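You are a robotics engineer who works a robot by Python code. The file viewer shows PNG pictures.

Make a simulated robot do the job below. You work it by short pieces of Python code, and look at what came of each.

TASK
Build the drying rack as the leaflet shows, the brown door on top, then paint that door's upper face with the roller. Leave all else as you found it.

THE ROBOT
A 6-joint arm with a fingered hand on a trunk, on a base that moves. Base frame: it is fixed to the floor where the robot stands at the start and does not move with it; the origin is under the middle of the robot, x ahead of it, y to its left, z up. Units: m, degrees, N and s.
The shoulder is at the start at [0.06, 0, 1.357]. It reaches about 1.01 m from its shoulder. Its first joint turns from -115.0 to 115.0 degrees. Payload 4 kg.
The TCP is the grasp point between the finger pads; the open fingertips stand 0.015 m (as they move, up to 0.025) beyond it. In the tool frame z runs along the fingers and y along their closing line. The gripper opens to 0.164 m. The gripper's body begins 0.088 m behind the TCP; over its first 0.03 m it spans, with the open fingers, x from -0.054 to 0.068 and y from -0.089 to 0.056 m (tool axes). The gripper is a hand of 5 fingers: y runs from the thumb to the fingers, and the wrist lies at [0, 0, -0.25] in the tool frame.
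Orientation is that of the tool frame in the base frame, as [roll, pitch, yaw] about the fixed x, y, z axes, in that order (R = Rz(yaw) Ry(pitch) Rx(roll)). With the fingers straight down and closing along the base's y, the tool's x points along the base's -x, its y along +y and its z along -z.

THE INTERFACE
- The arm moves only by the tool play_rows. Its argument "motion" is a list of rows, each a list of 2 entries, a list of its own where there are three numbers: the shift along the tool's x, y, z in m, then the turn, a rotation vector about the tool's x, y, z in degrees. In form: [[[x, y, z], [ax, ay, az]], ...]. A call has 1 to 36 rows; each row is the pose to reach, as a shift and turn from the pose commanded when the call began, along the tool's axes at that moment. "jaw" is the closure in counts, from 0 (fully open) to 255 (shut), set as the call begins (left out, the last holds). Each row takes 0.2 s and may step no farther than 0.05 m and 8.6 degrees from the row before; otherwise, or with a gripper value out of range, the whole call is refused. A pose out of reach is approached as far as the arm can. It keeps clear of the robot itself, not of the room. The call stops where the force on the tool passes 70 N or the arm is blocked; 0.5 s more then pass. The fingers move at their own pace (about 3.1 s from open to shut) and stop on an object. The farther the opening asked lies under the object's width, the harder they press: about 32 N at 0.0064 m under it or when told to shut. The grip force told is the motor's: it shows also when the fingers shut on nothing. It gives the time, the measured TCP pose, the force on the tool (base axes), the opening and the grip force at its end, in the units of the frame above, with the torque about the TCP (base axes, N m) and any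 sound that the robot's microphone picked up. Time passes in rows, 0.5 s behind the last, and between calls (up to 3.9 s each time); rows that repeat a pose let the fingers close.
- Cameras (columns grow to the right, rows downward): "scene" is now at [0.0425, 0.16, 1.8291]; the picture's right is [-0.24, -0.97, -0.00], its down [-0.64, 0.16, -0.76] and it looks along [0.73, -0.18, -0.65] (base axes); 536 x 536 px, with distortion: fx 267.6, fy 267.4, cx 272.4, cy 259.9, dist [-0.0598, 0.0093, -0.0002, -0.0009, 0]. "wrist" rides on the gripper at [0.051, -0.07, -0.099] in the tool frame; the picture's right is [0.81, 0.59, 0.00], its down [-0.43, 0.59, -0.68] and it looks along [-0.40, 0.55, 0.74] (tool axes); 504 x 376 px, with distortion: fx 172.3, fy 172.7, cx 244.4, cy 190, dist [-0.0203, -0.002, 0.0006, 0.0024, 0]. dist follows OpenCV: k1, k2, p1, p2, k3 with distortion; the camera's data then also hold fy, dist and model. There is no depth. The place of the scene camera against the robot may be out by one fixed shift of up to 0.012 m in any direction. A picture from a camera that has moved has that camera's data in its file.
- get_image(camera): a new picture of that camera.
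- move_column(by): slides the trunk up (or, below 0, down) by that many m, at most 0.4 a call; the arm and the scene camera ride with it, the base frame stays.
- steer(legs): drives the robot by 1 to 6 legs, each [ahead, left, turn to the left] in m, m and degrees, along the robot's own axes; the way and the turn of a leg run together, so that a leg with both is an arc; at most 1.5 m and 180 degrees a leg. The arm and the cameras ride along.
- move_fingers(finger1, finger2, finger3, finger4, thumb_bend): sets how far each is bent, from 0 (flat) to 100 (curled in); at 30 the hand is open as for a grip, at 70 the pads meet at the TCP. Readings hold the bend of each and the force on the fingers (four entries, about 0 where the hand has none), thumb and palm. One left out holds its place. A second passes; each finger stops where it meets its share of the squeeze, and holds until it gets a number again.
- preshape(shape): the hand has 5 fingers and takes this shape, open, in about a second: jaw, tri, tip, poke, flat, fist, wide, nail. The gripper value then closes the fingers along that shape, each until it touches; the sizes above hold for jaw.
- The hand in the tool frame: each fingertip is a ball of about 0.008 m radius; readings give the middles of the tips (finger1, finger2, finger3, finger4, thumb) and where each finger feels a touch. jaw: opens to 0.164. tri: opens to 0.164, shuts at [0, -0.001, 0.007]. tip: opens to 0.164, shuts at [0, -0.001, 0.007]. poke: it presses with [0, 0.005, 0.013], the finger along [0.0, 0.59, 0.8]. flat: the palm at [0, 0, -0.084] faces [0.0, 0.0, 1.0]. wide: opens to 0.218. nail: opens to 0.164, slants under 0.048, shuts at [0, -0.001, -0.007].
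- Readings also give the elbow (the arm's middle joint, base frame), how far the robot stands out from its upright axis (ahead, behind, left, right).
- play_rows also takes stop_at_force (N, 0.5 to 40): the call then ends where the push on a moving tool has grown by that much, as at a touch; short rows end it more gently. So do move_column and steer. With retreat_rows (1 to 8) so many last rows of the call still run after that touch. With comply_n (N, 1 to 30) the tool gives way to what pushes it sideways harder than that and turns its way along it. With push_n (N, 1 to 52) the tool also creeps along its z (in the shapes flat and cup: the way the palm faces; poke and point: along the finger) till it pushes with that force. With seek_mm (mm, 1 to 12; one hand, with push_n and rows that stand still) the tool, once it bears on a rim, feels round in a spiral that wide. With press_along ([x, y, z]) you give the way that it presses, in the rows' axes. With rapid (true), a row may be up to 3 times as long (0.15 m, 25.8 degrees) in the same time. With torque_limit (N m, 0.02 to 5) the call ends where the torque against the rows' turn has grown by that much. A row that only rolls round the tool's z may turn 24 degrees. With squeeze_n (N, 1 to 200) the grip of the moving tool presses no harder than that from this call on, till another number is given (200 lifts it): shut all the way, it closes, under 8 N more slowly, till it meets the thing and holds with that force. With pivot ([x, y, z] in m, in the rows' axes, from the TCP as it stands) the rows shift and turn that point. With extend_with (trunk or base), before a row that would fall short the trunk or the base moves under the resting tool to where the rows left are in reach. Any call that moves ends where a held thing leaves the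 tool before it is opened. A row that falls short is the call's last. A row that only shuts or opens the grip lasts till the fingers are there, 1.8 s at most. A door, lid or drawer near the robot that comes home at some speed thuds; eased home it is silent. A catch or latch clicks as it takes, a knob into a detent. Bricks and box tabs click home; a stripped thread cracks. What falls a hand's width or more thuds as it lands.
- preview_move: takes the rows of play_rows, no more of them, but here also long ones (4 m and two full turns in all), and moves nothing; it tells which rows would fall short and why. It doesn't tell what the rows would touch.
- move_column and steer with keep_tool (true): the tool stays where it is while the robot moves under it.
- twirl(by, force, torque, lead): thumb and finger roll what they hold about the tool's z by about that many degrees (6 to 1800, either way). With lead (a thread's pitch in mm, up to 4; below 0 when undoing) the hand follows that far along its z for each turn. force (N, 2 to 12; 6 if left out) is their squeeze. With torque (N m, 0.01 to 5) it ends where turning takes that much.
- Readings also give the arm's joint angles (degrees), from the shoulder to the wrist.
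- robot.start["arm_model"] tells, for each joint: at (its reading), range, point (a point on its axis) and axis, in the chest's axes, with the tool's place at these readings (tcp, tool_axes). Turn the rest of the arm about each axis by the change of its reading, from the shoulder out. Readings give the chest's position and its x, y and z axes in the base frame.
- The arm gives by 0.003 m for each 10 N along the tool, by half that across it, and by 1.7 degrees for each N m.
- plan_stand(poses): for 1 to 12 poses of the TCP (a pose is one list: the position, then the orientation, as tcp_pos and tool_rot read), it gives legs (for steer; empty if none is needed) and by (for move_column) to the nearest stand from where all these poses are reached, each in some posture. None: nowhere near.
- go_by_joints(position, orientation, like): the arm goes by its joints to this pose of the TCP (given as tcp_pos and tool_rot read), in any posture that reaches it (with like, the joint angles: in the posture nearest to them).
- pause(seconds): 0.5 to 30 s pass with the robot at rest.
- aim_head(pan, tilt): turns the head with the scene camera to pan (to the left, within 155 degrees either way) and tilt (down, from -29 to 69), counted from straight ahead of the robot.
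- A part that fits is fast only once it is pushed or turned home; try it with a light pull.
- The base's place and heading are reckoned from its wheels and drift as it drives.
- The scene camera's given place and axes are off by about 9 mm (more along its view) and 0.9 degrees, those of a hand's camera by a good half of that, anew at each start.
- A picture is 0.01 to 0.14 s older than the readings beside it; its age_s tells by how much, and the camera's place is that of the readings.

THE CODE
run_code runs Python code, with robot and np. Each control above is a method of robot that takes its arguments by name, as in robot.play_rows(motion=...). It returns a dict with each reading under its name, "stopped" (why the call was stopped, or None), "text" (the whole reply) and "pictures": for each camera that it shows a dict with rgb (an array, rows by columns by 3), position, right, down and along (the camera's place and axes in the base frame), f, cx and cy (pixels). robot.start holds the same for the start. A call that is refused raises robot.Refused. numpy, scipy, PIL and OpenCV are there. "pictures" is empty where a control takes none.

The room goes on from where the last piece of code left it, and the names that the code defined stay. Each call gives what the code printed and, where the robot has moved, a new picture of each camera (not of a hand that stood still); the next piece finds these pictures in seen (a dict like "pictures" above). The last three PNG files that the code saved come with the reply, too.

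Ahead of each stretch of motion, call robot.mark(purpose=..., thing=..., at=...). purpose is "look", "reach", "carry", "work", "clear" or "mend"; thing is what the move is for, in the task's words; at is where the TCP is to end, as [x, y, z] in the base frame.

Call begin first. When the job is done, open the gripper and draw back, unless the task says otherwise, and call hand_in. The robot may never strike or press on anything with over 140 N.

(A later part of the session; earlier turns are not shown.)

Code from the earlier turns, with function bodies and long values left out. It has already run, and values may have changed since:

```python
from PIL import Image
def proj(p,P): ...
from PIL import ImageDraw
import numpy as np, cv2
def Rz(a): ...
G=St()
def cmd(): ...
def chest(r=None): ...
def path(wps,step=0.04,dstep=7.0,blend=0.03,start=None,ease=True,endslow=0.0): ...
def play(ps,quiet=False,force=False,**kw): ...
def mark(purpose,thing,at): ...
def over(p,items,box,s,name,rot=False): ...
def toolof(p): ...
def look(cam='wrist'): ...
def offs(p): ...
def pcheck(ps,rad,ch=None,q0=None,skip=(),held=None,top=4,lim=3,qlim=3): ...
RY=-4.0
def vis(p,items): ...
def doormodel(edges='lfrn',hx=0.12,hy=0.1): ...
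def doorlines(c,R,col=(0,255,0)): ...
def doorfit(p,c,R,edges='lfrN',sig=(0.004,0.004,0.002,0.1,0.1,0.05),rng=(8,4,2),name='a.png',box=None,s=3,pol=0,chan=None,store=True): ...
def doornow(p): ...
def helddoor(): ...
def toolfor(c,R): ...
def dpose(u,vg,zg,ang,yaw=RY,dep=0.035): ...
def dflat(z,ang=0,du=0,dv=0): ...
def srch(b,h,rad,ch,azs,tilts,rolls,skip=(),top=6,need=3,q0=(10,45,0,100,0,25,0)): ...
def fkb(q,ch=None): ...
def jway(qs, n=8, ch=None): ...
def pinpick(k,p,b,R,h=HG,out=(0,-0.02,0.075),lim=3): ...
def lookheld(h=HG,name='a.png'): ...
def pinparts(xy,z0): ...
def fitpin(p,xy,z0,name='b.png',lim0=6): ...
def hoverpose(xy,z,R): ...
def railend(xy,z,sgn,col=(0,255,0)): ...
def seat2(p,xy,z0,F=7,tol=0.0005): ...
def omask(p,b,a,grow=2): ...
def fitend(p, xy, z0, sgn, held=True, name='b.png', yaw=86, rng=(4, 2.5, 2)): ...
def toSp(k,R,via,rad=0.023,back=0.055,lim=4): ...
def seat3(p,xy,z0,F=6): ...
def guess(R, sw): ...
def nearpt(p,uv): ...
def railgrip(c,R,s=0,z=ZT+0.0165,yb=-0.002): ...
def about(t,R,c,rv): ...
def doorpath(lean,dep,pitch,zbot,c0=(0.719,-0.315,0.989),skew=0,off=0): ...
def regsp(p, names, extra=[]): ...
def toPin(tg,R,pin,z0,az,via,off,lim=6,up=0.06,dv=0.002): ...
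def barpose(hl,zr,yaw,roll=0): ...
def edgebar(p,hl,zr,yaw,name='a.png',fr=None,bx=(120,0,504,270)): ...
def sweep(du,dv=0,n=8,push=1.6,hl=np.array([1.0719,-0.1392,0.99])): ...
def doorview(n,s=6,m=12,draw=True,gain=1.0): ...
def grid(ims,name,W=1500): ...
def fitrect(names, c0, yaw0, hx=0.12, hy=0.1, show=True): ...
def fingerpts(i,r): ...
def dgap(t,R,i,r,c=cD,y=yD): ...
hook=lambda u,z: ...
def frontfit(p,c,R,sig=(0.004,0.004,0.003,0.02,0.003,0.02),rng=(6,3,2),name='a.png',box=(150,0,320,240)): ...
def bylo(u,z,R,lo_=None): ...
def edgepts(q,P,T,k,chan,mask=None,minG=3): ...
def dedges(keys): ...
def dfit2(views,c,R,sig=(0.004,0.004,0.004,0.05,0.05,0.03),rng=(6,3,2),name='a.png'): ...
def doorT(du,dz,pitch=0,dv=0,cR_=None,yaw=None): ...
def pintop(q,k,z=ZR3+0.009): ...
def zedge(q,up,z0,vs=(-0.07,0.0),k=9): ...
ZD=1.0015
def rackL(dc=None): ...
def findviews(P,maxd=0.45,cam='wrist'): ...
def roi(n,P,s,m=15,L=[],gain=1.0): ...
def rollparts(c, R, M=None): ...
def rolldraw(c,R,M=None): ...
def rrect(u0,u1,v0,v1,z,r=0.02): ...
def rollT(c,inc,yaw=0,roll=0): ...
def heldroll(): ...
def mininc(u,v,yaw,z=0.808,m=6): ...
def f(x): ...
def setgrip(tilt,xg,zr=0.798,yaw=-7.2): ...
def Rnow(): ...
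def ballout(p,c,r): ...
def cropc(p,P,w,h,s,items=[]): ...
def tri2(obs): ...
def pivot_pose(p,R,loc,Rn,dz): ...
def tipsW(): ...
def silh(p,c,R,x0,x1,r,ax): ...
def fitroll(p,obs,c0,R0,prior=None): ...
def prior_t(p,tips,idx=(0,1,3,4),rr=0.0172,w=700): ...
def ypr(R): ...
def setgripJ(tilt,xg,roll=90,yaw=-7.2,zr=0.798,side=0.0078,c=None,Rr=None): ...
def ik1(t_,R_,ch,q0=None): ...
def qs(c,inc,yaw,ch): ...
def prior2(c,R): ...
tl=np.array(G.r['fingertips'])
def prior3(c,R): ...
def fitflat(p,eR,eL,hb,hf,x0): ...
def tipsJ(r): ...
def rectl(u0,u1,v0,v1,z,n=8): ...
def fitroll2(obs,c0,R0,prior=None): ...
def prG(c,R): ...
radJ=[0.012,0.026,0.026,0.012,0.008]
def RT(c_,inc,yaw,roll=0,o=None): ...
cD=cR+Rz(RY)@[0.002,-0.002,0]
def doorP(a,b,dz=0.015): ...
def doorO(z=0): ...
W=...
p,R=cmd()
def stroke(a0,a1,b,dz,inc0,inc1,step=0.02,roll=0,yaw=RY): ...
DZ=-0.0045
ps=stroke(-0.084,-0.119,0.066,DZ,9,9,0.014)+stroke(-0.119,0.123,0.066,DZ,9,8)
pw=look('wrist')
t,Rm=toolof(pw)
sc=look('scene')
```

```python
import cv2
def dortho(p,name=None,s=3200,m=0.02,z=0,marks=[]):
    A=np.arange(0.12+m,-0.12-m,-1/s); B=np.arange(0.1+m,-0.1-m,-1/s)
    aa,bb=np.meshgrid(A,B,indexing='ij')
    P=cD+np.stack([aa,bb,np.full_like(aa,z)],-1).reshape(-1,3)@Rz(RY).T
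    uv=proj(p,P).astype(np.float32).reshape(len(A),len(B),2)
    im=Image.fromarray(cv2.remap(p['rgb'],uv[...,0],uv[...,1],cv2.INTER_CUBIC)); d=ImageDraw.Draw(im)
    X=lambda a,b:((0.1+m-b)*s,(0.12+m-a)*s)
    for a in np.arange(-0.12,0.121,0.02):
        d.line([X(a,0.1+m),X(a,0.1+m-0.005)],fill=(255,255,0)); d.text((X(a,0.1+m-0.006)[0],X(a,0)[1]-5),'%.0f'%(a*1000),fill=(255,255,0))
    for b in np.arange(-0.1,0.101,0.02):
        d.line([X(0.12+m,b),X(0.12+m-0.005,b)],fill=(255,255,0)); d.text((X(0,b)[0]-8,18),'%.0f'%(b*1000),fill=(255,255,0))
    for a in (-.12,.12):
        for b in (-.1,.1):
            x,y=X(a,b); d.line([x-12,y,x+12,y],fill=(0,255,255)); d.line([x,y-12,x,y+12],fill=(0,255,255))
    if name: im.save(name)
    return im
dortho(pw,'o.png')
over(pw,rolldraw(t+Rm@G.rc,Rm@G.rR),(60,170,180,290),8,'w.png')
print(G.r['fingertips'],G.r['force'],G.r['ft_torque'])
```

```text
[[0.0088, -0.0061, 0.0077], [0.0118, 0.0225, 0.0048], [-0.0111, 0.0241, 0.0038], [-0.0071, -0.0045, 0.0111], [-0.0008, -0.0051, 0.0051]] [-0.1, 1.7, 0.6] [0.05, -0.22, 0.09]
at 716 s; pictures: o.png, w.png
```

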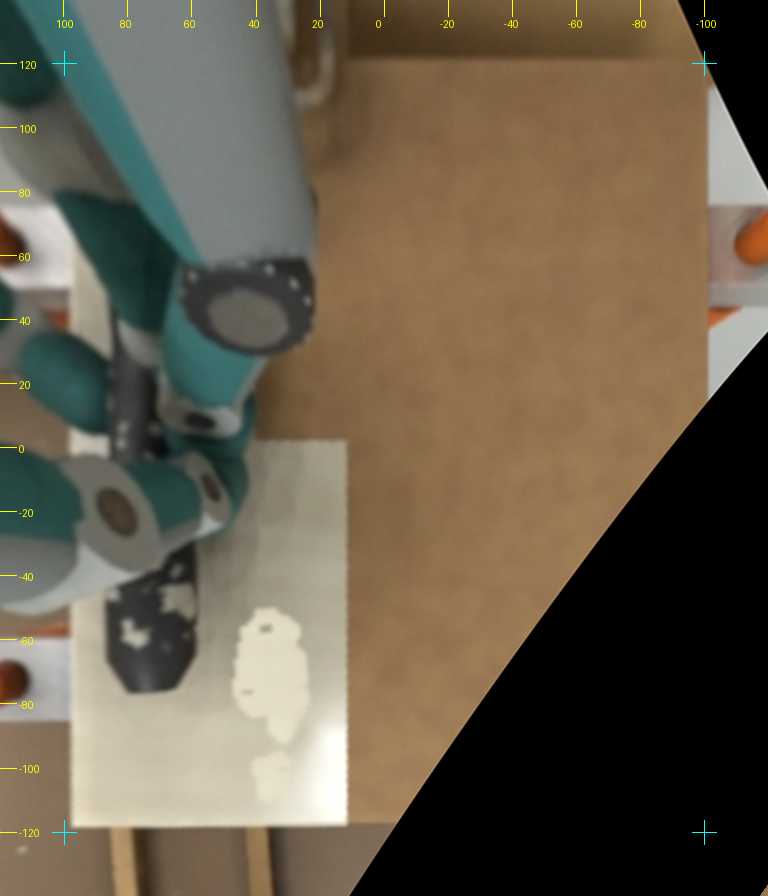

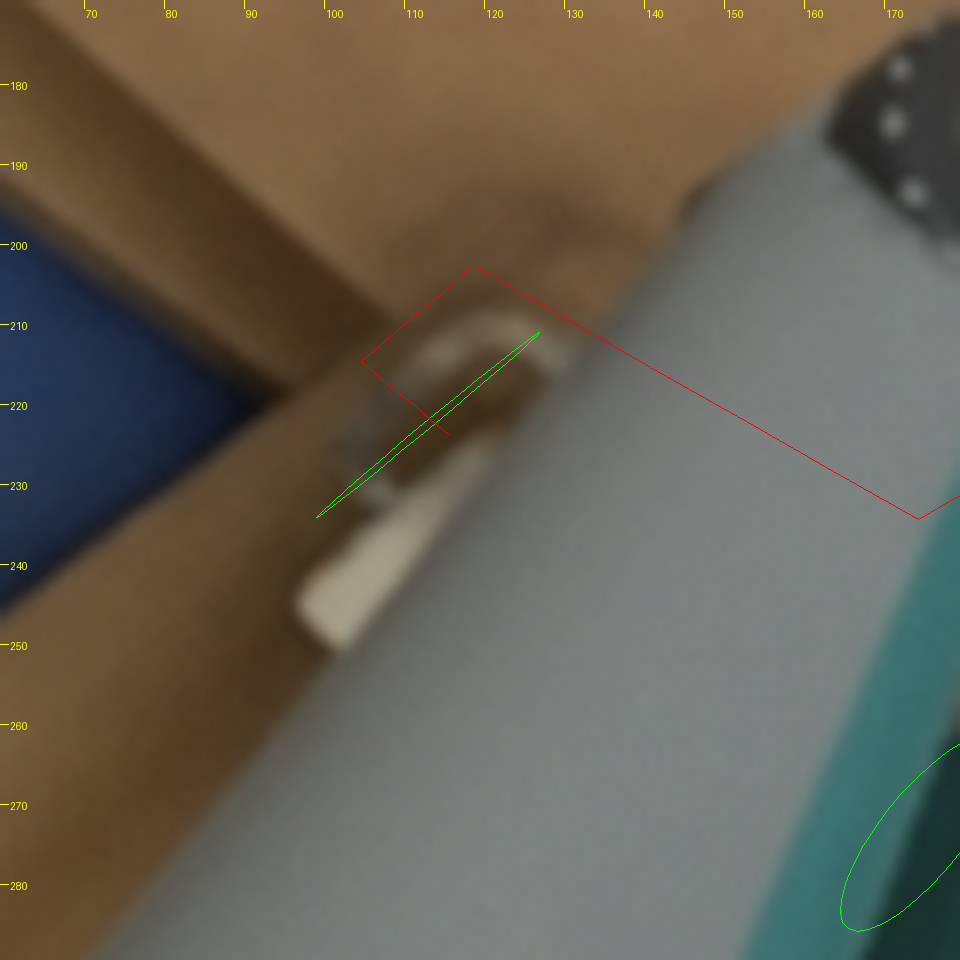

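```python
YW=RY-1.2
def rp(a,b,dz,inc,yaw=None,roll=0): return rollT(doorP(a,b,0.015+dz),inc,YW if yaw is None else yaw,roll)
hop=[rp(0.121,0.065,0.004,7.5),rp(0.119,0.056,0.013,7),rp(0.118,0.036,0.017,6.5),rp(0.118,0.014,0.015,6.5),rp(0.119,0.003,0.008,6.5),rp(0.120,0.001,0.001,6.5),rp(0.120,0.001,-0.004,6.5)]
ps=hop+stroke(0.120,-0.118,0.001,-0.005,6.5,9,yaw=YW)
Q=pcheck(ps,radJ,held=heldroll(),lim=5,skip=('brown',),qlim=1.5)
mark('work','brown door',ps[-1][0])
r=play(ps)
pw=look('wrist'); t,Rm=toolof(pw); sc=look('scene')
print('sleeve over door',(t+Rm@G.rc-doorP(0,0))@Rz(RY))
dortho(pw,'o.png')
over(sc,[(doorO(),(0,255,255))],(285,215,385,310),10,'s.png')
```

```text
n 22 maxerr 0.0 qmin [ 12.  32.   0.  38. -23.  50. -97.] qmax [ 22.  69.   0. 105. -16.  79. -91.] end [ 22.  32.   0. 105. -23.  50. -91.] dq 7
  clear [(7.1, 'sill', 'held', 1), (10.0, 'railF3', 'held', 9), (10.0, 'railN3', 'held', 18), (32.1, 'board', 'held', 0)]
t 720.3 tcp [ 0.745  -0.2533  1.0358] d [-0.9  0.9 -3.1] F [ 0.4 -0.3  1.4] T [-0.09 -0.21 -0.04] w 0.0097 gf 32.3 ff [0.0, 27.9, 30.0, 0.0, 0.0, 0.0] stop None
    touch: [-, [0.0119, 0.0187, 0.0055], [-0.0118, 0.0203, 0.0041], -, -]
    joints allow a turn about the tool's z of: [260.0, -80.0]
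    stops so far: 1
sleeve over door [-0.1181  0.001  -0.0088]
at 720 s; pictures: scene, wrist, o.png, s.png
```

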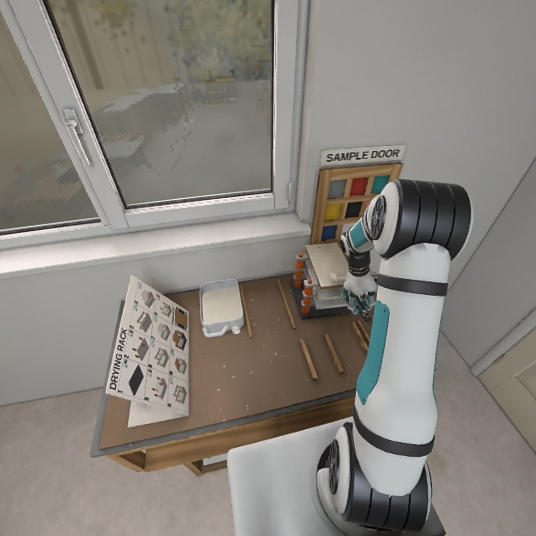

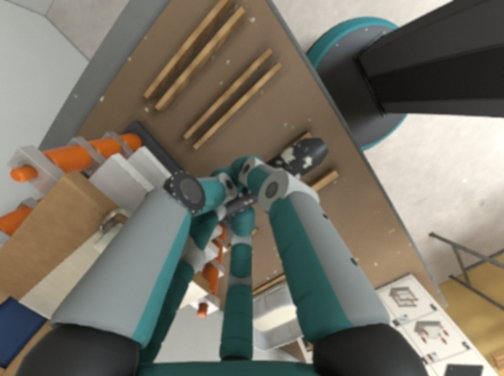

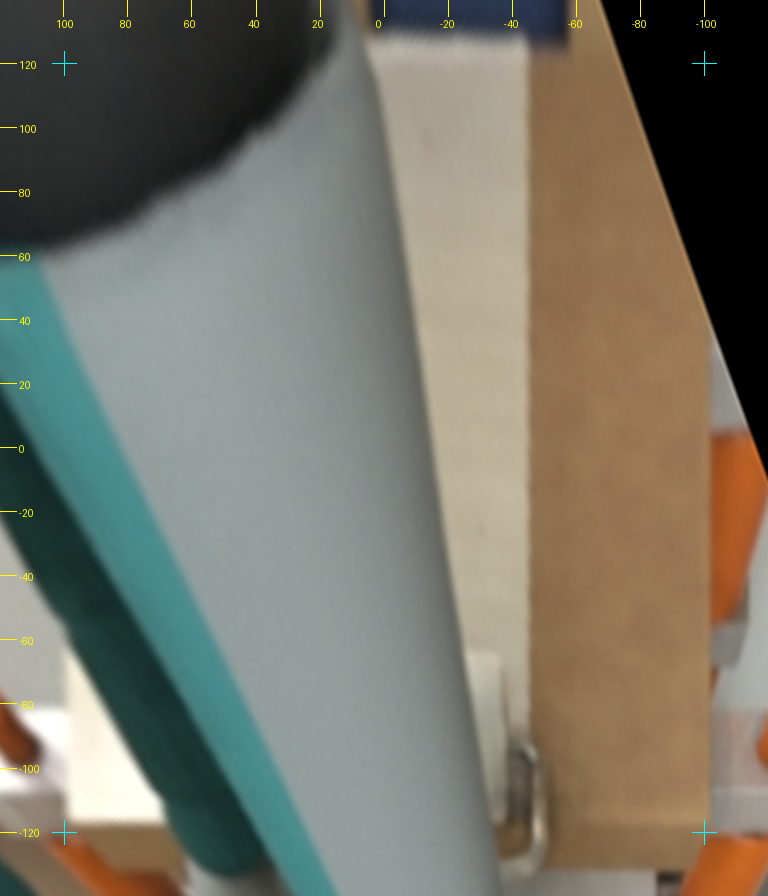

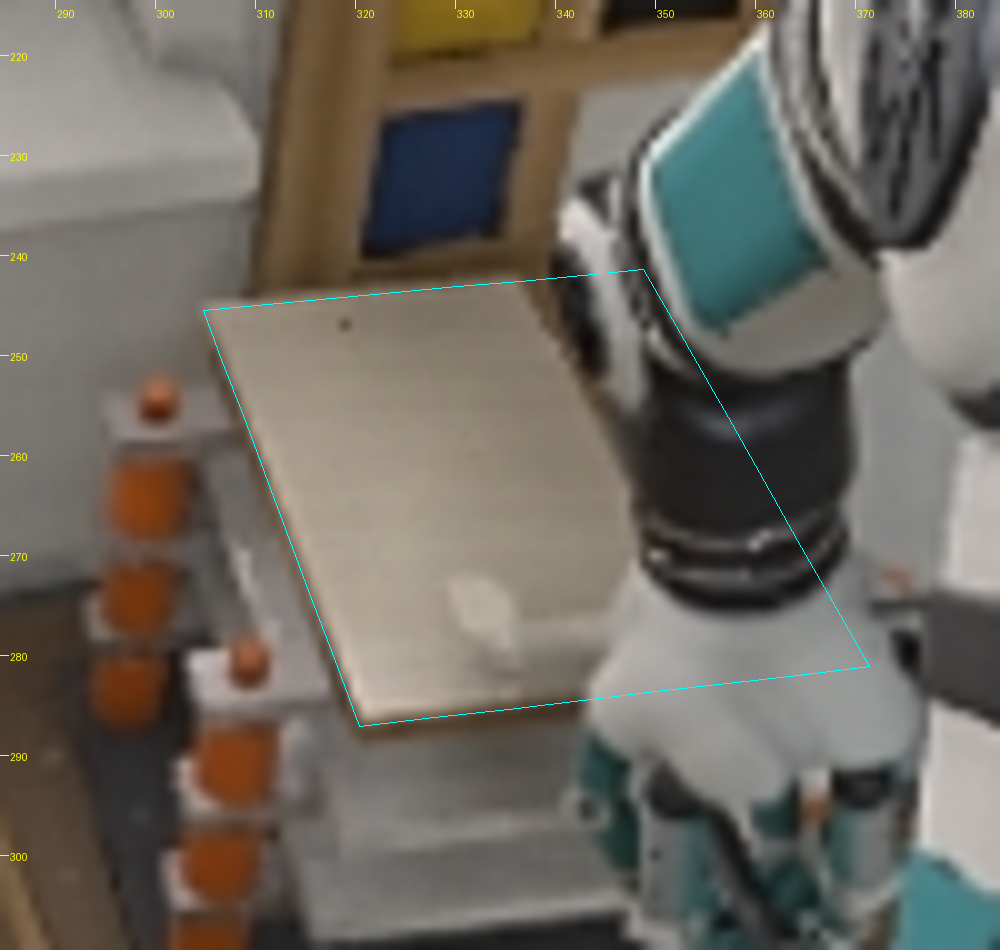

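```python
hop=[rp(-0.117,0.0,0.004,9),rp(-0.116,-0.009,0.013,9),rp(-0.115,-0.030,0.017,9),rp(-0.115,-0.052,0.015,9),rp(-0.116,-0.062,0.008,9),rp(-0.117,-0.064,0.001,9),rp(-0.117,-0.064,-0.004,9)]
ps=hop+stroke(-0.117,0.120,-0.065,-0.003,9,5.3,yaw=YW)
Q=pcheck(ps,radJ,held=heldroll(),lim=5,skip=('brown',),qlim=1.5)
tl=np.array(G.r['fingertips'])
print([round(float((p_+tl@R_.T)[:,2].min()-0.009-ZD),4) for p_,R_ in ps[-6:]])
mark('work','brown door',ps[-1][0])
r=play(ps)
pw=look('wrist'); t,Rm=toolof(pw); sc=look('scene')
print('sleeve over door',(t+Rm@G.rc-doorP(0,0))@Rz(RY), (t+tl@Rm.T)[:,2].min()-0.009-ZD)
dortho(pw,'o.png')
```

```text
n 22 maxerr 0.0 qmin [  22.   31.    0.   27.  -23.   51. -103.] qmax [ 29.  75.   0. 105. -16.  80. -92.] end [  22.   75.    0.   27.  -16.   80. -103.] dq 9
  clear [(9.0, 'FR3', 'held', 18), (9.2, 'NR3', 'held', 9), (12.0, 'railF3', 'held', 17), (12.0, 'railN3', 'held', 9)]
Traceback (most recent call last):
  File "code330", line 3, in <module>
    Q=pcheck(ps,radJ,held=heldroll(),lim=5,skip=('brown',),qlim=1.5)
  File "code44", line 10, in pcheck
    assert o[0][0]>=lim and E.max()<2 and min(qmargin(q) for q in Q)>=qlim,'path not clear'
           ^^^^^^^^^^^^^^^^^^^^^^^^^^^^^^^^^^^^^^^^^^^^^^^^^^^^^^^^^^^^^^^
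AssertionError: path not clear
at 720 s; pictures: none, as the robot has not moved
```

```python
tl=np.array(G.r['fingertips'])
ps=hop+stroke(-0.117,0.119,-0.064,-0.002,9,4.7,yaw=YW)
Q=pcheck(ps,radJ,held=heldroll(),lim=5,skip=('brown',),qlim=1.5)
print([round(float((p_+tl@R_.T)[:,2].min()-0.009-ZD),4) for p_,R_ in ps[-8:]])
```

```text
n 22 maxerr 0.0 qmin [  22.   31.    0.   31.  -23.   51. -102.] qmax [ 29.  73.   0. 105. -16.  77. -92.] end [  22.   73.    0.   31.  -16.   77. -102.] dq 8
  clear [(10.1, 'FR3', 'held', 18), (10.5, 'NR3', 'held', 9), (13.0, 'railF3', 'held', 17), (13.0, 'railN3', 'held', 9)]
[0.015, 0.0144, 0.0137, 0.0131, 0.0124, 0.0118, 0.0112, 0.0109]
at 720 s; pictures: none, as the robot has not moved
```

```python
ps=hop+stroke(-0.117,0.119,-0.064,-0.0035,9,4.8,yaw=YW)
Q=pcheck(ps,radJ,held=heldroll(),lim=5,skip=('brown',),qlim=1.5)
mark('work','brown door',ps[-1][0])
r=play(ps)
pw=look('wrist'); t,Rm=toolof(pw); sc=look('scene')
print('sleeve over door',(t+Rm@G.rc-doorP(0,0))@Rz(RY), (t+tl@Rm.T)[:,2].min()-0.009-ZD)
dortho(pw,'o.png')
over(sc,[(doorO(),(0,255,255))],(285,215,385,310),10,'s.png')
```

```text
n 22 maxerr 0.0 qmin [  22.   31.    0.   31.  -23.   51. -102.] qmax [ 29.  73.   0. 105. -16.  78. -92.] end [  22.   73.    0.   31.  -16.   78. -102.] dq 8
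  clear [(8.7, 'FR3', 'held', 18), (9.1, 'NR3', 'held', 9), (11.5, 'railF3', 'held', 17), (11.5, 'railN3', 'held', 9)]
t 725.3 tcp [ 0.9756 -0.3356  1.0287] d [-0.5 -0.3 -2.4] F [-0.1  0.1  0.5] T [-0.01 -0.11  0.04] w 0.0097 gf 31.8 ff [0.1, 28.5, 30.4, 0.0, 0.0, 0.0] stop None
    touch: [-, [0.0114, 0.0191, 0.0046], [-0.0126, 0.0199, 0.0042], -, -]
    joints allow a turn about the tool's z of: [270.0, -70.0]
    stops so far: 1
sleeve over door [ 0.1195 -0.0631 -0.0085] 0.0052239145194437064
at 726 s; pictures: scene, wrist, o.png, s.png
```

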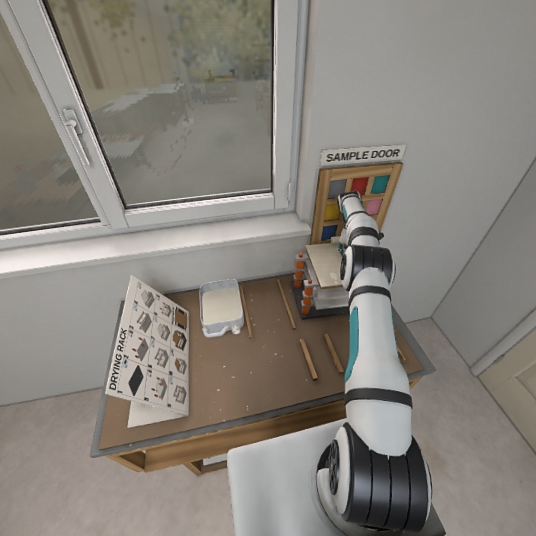

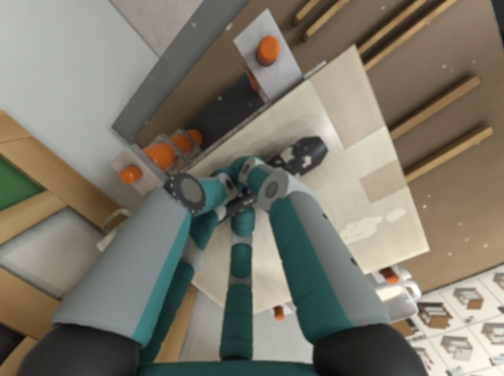

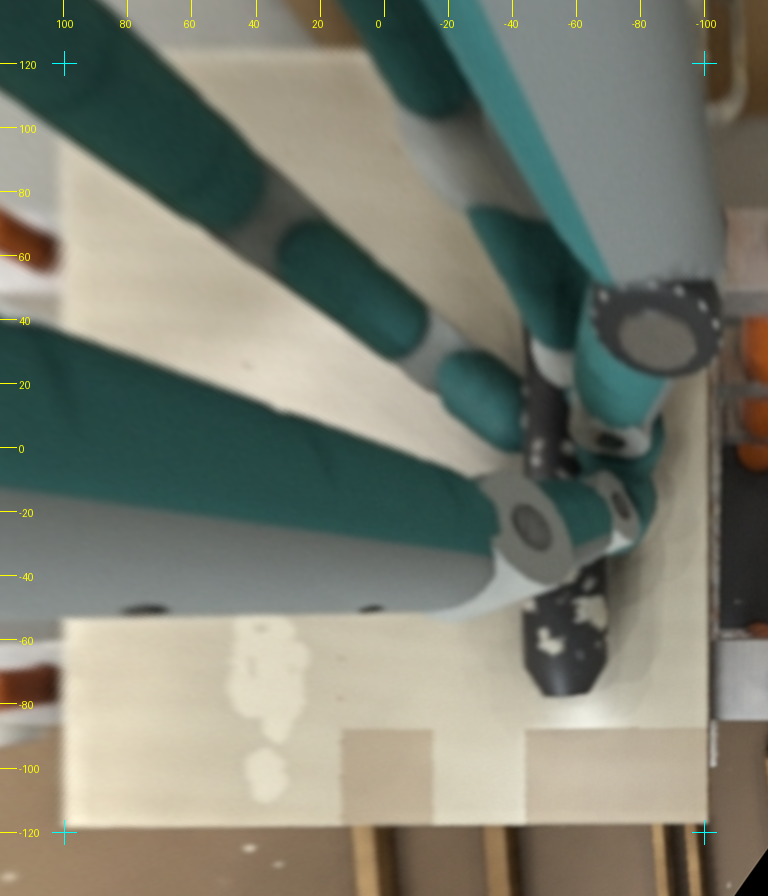

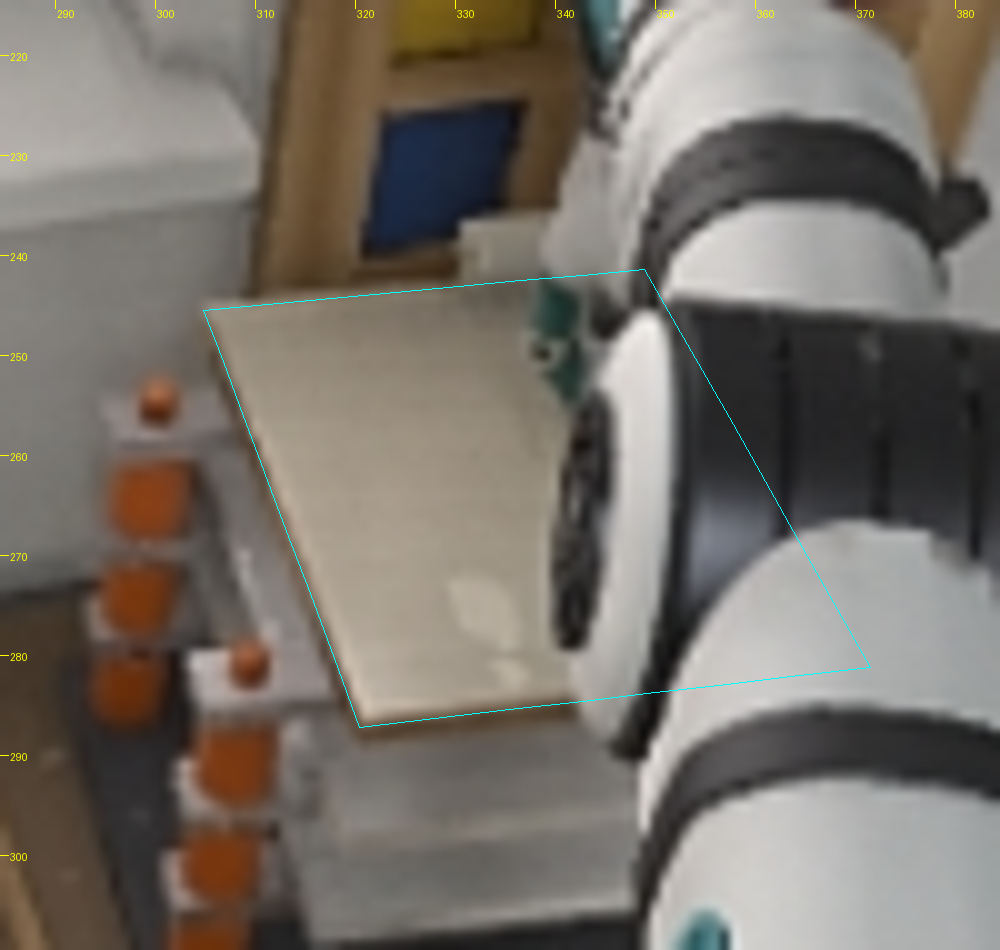

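```python
ps=stroke(0.119,-0.122,-0.063,-0.004,4.8,9,yaw=YW)
Q=pcheck(ps,radJ,held=heldroll(),lim=5,skip=('brown',),qlim=1.5)
mark('work','brown door',ps[-1][0])
r=play(ps)
pw=look('wrist'); t,Rm=toolof(pw); sc=look('scene')
print('sleeve over door',(t+Rm@G.rc-doorP(0,0))@Rz(RY))
dortho(sc,'o.png')
over(pw,[],(0,130,250,376),4,'w.png')
over(sc,[],(285,215,385,310),10,'s.png')
```

```text
n 16 maxerr 0.0 qmin [  22.   34.    0.   37.  -23.   50. -101.] qmax [ 29.  70.   0. 101. -17.  75. -97.] end [ 29.  34.   0. 101. -23.  50. -97.] dq 8
  clear [(9.0, 'FR3', 'held', 2), (10.3, 'NR3', 'held', 11), (11.0, 'railF3', 'held', 2), (11.0, 'railN3', 'held', 11)]
t 729.3 tcp [ 0.7372 -0.3165  1.0383] d [-0.2  1.2 -1.6] F [ 0.3 -0.   0.6] T [-0.07 -0.06 -0.01] w 0.0097 gf 31.5 ff [0.1, 29.1, 29.1, 0.0, 0.0, 0.1] stop None
    touch: [-, [0.0113, 0.0192, 0.0053], [-0.0128, 0.0185, 0.004], -, -]
    joints allow a turn about the tool's z of: [270.0, -70.0]
    stops so far: 1
sleeve over door [-0.1208 -0.0633 -0.0061]
at 729 s; pictures: scene, wrist, o.png, w.png, s.png
```

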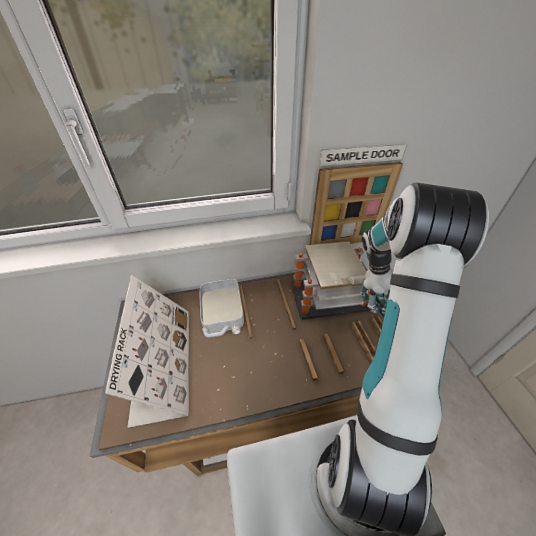

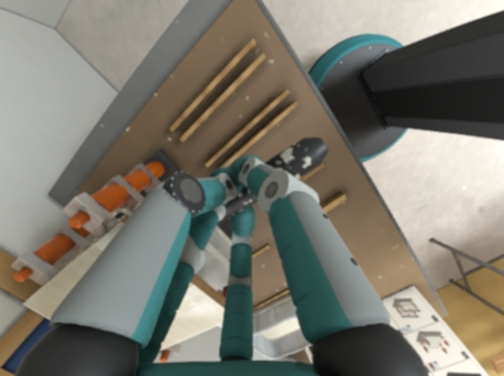

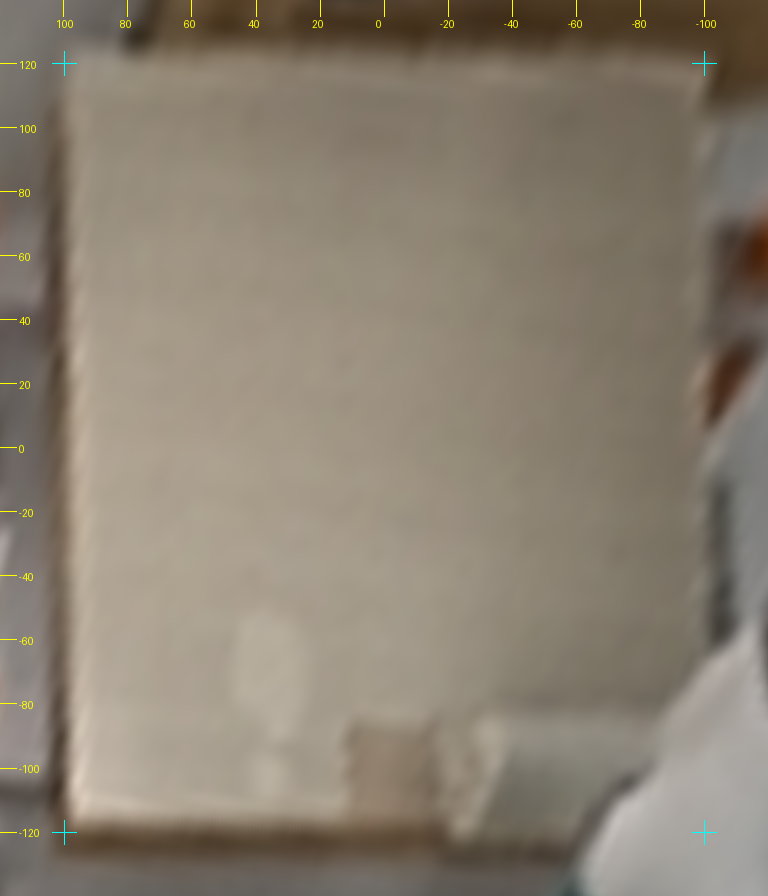

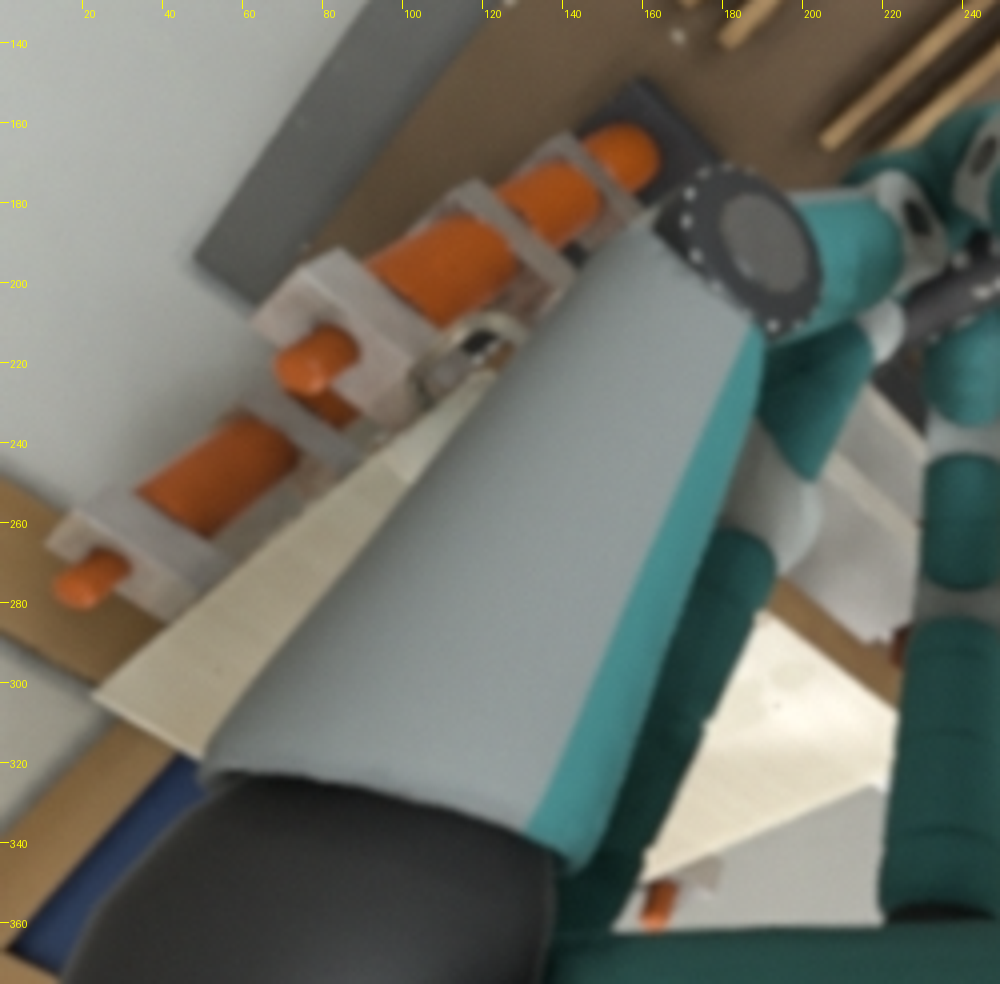

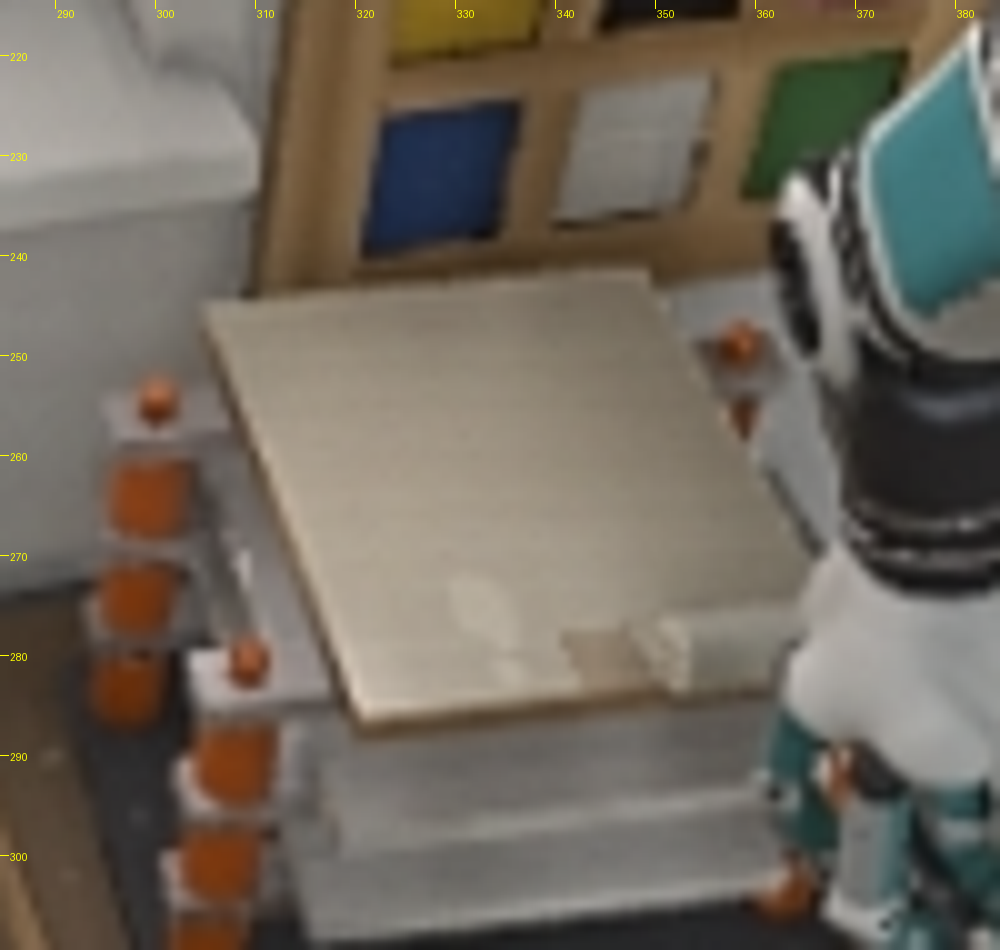

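```python
hop=[rp(-0.121,-0.062,0.004,9),rp(-0.120,-0.054,0.013,9),rp(-0.119,-0.033,0.017,9),rp(-0.119,-0.012,0.015,9),rp(-0.120,-0.003,0.008,9),rp(-0.120,-0.002,0.001,9),rp(-0.120,-0.002,-0.004,9),rp(-0.118,-0.002,-0.0055,9)]
ps=hop+stroke(-0.118,0.121,-0.002,-0.005,9,6.3,yaw=YW)
Q=pcheck(ps,radJ,held=heldroll(),lim=5,skip=('brown',),qlim=1.5)
mark('work','brown door',ps[-1][0])
r=play(ps)
pw=look('wrist'); t,Rm=toolof(pw); sc=look('scene')
print('sleeve over door',(t+Rm@G.rc-doorP(0,0))@Rz(RY), (t+tl@Rm.T)[:,2].min()-0.009-ZD)
dortho(pw,'o.png')
```

```text
n 23 maxerr 0.0 qmin [ 17.  30.   0.  37. -23.  50. -98.] qmax [ 29.  70.   0. 105. -17.  78. -91.] end [ 17.  70.   0.  37. -17.  78. -97.] dq 8
  clear [(10.0, 'railF3', 'held', 18), (10.0, 'railN3', 'held', 10), (35.3, 'board', 'held', 22), (40.5, 'NR3', 'held', 0)]
t 734.4 tcp [ 0.9816 -0.2721  1.0316] d [-1.3  1.6 -1.4] F [-0.3 -0.3 -0.6] T [-0.02 -0.11  0.02] w 0.0097 gf 32.3 ff [0.1, 28.3, 29.9, 0.0, 0.0, 0.0] stop None
    touch: [-, [0.013, 0.0192, 0.0054], [-0.0121, 0.0203, 0.0038], -, -]
    joints allow a turn about the tool's z of: [270.0, -70.0]
    stops so far: 1
sleeve over door [ 0.1205  0.0003 -0.0085] 0.008481216093557231
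at 734 s; pictures: scene, wrist, o.png
```

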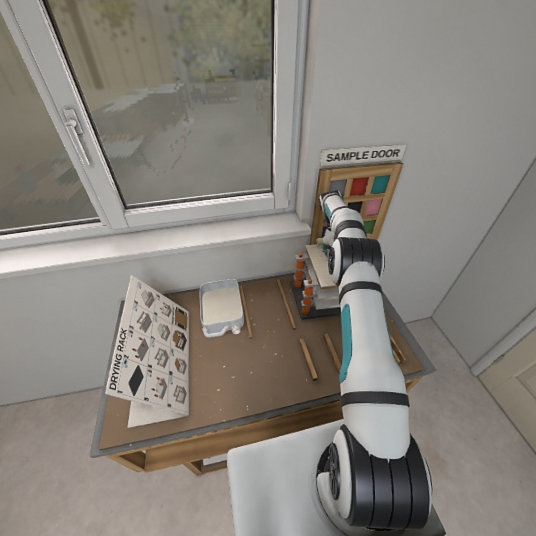

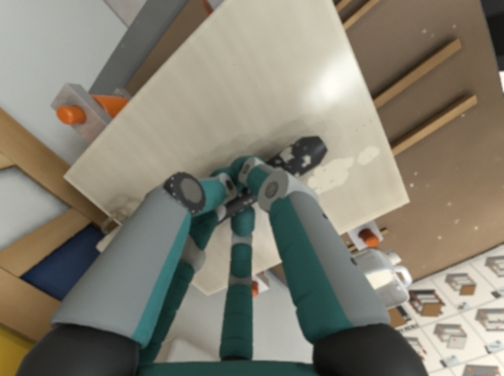

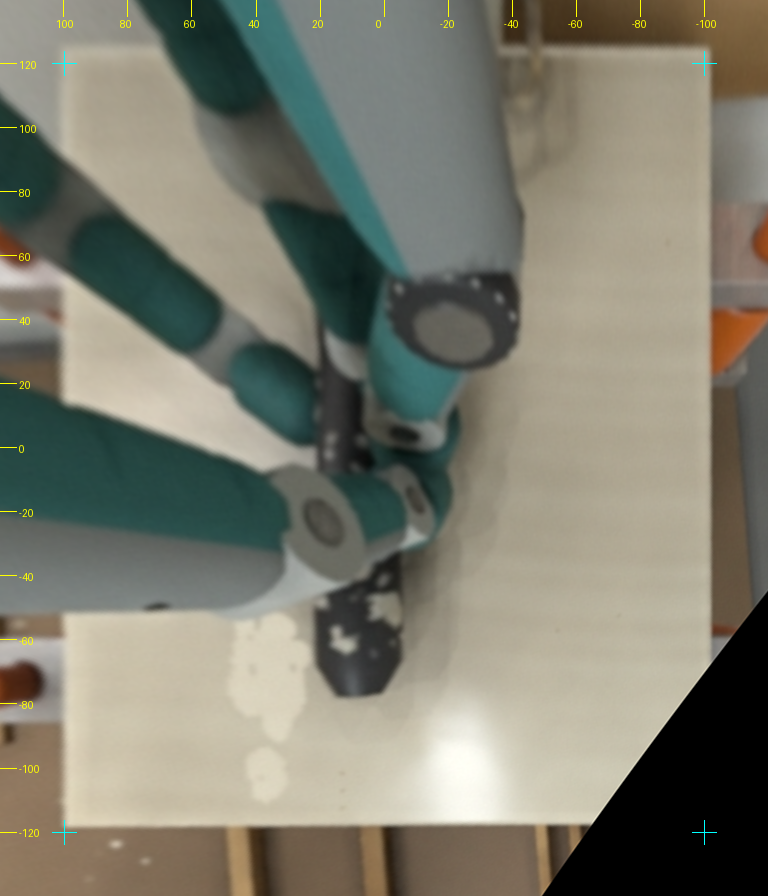

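```python
off=np.array([0,0,0.001])
W=[rp(0.117,0.0,0.012,6),rp(0.09,0.012,0.04,5),RT((1.02,-0.15,1.075),4,-3,1),RT((1.02,-0.01,1.045),3,0,2),RT((1.075,0.006,0.93),0,0.8,3),RT((1.135,0.001,0.845),-1.5,0.8,3),RT((1.1415,0.0005,0.822),-1.5,0.8,3)]
ps=path(W,step=0.032,dstep=5.5,blend=0.035)
Q=pcheck(ps[1:],radJ,held=heldroll(),lim=3,top=7,qlim=1.5)
print(np.array([p_+R_@G.rc for p_,R_ in ps]).round(3))
t_,R_=rollT((1.1425,0.0005,0.8065),-1.0,0.8,3); print((t_+tl@R_.T)[:,2].round(4), (t_+tipsJ(0.04)@R_.T).round(4))
```

```text
n 20 maxerr 0.0 qmin [ -3.  39.   0.  46. -17.  50. -96.] qmax [ 17.  81.   0.  87. -15.  74. -75.] end [ -3.  81.   0.  46. -15.  54. -77.] dq 10
  clear [(17.4, 'table', 'held', 19), (20.1, 'stripR', 'held', 19), (20.8, 'brown', 'held', 0), (26.1, 'wall', 'held', 19), (26.4, 'table2', 'held', 19), (30.2, 'railN3', 'cam', 17), (35.3, 'sill', 'held', 0)]
[[ 1.108 -0.276  1.021]
 [ 1.096 -0.269  1.037]
 [ 1.079 -0.252  1.053]
 [ 1.063 -0.229  1.062]
 [ 1.048 -0.201  1.067]
 [ 1.033 -0.174  1.071]
 [ 1.024 -0.145  1.072]
 [ 1.02  -0.114  1.068]
 [ 1.02  -0.083  1.062]
 [ 1.02  -0.052  1.055]
 [ 1.022 -0.025  1.045]
 [ 1.029 -0.01   1.027]
 [ 1.041 -0.004  1.003]
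 [ 1.053 -0.     0.977]
 [ 1.066  0.003  0.95 ]
 [ 1.08   0.005  0.925]
 [ 1.097  0.004  0.9  ]
 [ 1.114  0.003  0.876]
 [ 1.129  0.001  0.851]
 [ 1.139  0.001  0.832]
 [ 1.142  0.001  0.823]]
[0.8049 0.8017 0.8025 0.8014 0.8073] [[ 0.9759 -0.0231  0.8072]
 [ 0.9907  0.0205  0.7979]
 [ 1.0377  0.0203  0.7982]
 [ 1.0519 -0.0235  0.8077]
 [ 1.0137 -0.0503  0.8133]]
at 734 s; pictures: none, as the robot has not moved
```

```python
mark('carry','roller',W[-1][0])
r=play(ps)
pw=look('wrist'); t,Rm=toolof(pw); sc=look('scene')
print('sleeve',t+Rm@G.rc,offs(pw))
dortho(sc,'o.png')
over(pw,rolldraw(t+Rm@G.rc,Rm@G.rR),(60,110,340,300),4,'w.png')
over(sc,rolldraw(t+Rm@G.rc,Rm@G.rR),(190,230,390,350),5,'s.png')
```

```text
t 739.1 tcp [ 1.0113 -0.0085  0.8233] d [-1.6  1.4 -3.3] F [-0.4  0.1 -1.1] T [-0.04  0.02  0.  ] w 0.0097 gf 32.4 ff [0.0, 28.9, 29.3, 0.0, 0.1, 0.1] stop None
    touch: [-, [0.0129, 0.0175, 0.0055], [-0.011, 0.0196, 0.0045], -, -]
    joints allow a turn about the tool's z of: [250.0, -90.0]
    stops so far: 1
sleeve [1.1402 0.0016 0.8176] [ 0.0013 -0.0007  0.0044]
at 739 s; pictures: scene, wrist, o.png, w.png, s.png
```

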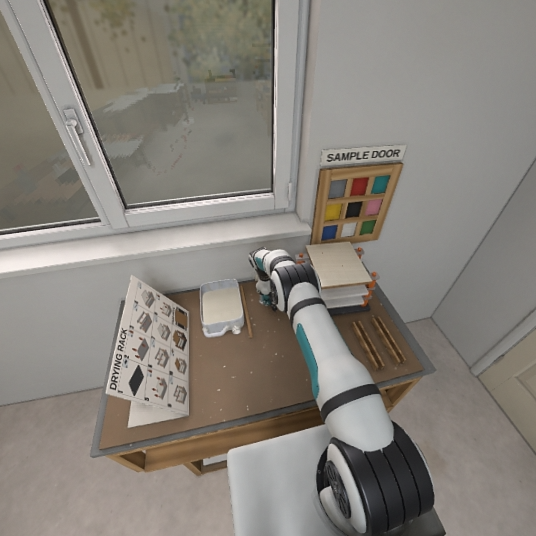

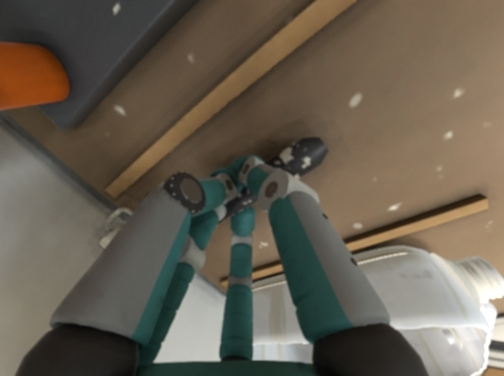

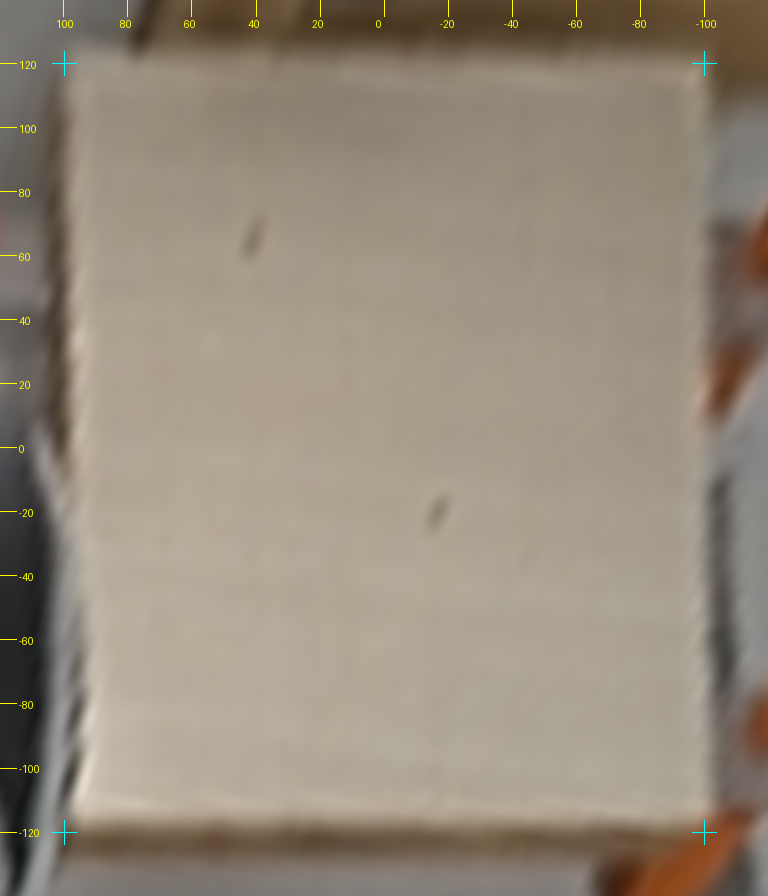

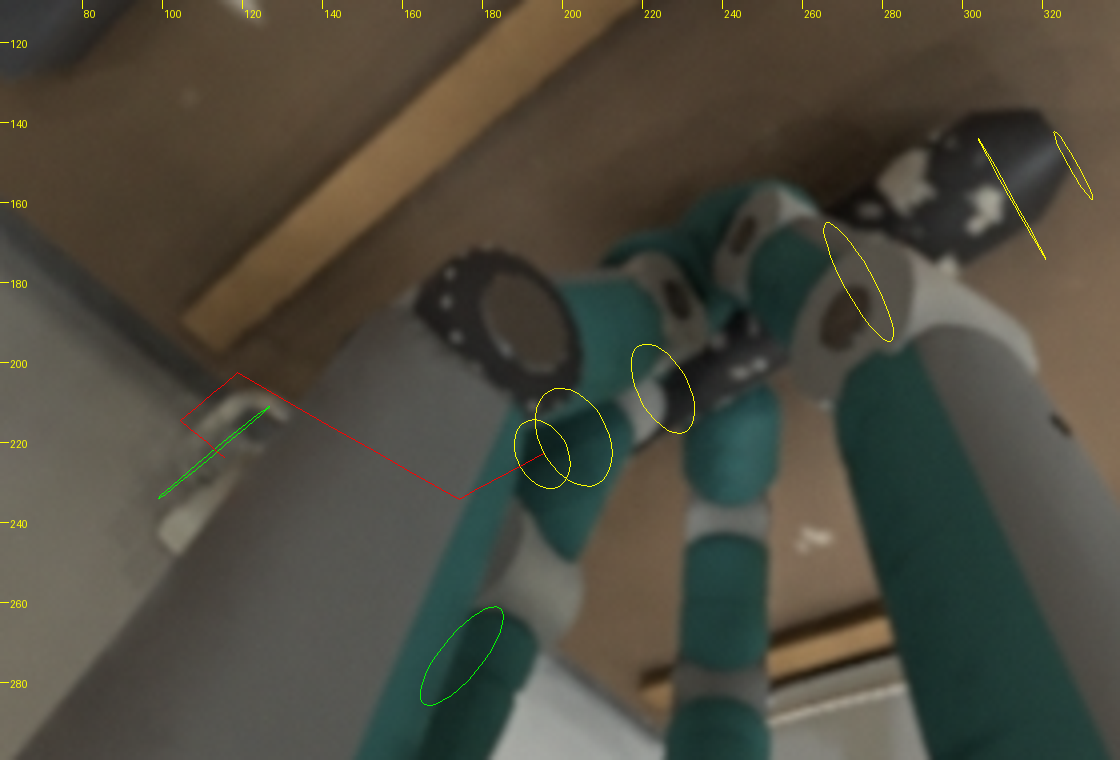

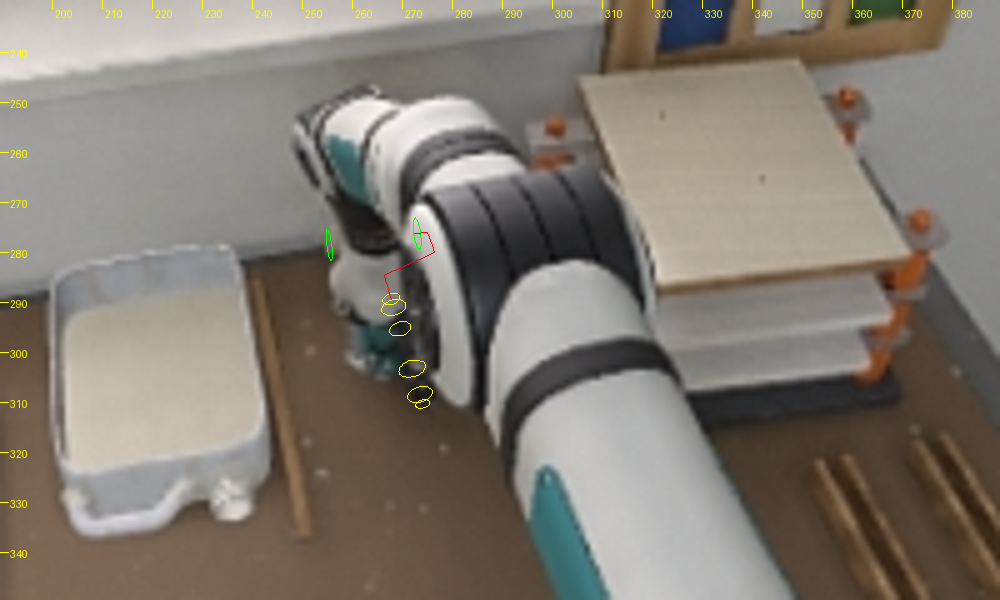

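```python
def prG(c,R):
    a=Rm.T@(c+R@[-0.131,0,0]-t); e=ypr((Rm@G.rR).T@R); return [(a[1]-0.0098)*1000,(a[2]-0.0055)*700,e[2]*0.3]
obs=[(pw,[0,-0.0425,0],(111,230.5),.7),(pw,[-0.027,-0.053,0],(122,210),.3),(pw,[-0.193,0,0],(323,144),.7)]
c,Rr,fun=fitroll2(obs,t+Rm@G.rc,Rm@G.rR,prG); print(c,ypr(Rr),fun.round(1)); print(Rm.T@(c-t), ypr((Rm@G.rR).T@Rr))
over(pw,rolldraw(c,Rr),(60,110,340,300),4,'w.png')
G.rc=Rm.T@(c-t); G.rR=Rm.T@Rr
t_,R_=rollT((1.1425,0.0005,0.8062),-0.8,0.8,3); print(t_,(t_+tl@R_.T)[:,2].round(4), (t_+tipsJ(0.04)@R_.T).round(4), qs((1.1425,0.0005,0.8062),-0.8,0.8,chest()))
```

```text
[1.1392 0.006  0.8273] [ 3.1 -5.7  6.9] [ 0.6  0.2 -1.2 -0.2  0.1  0.2 -0.3  0.4  1.1]
[-0.1275  0.0142 -0.0073] [ 2.4 -4.5  3.6]
[ 1.0145 -0.009   0.8126] [0.8076 0.8027 0.8015 0.8027 0.8091] [[ 0.9757 -0.0208  0.8126]
 [ 0.9913  0.0215  0.7992]
 [ 1.0382  0.0192  0.7957]
 [ 1.0515 -0.0245  0.807 ]
 [ 1.0129 -0.0492  0.8174]] X1499
at 739 s; pictures: w.png
```

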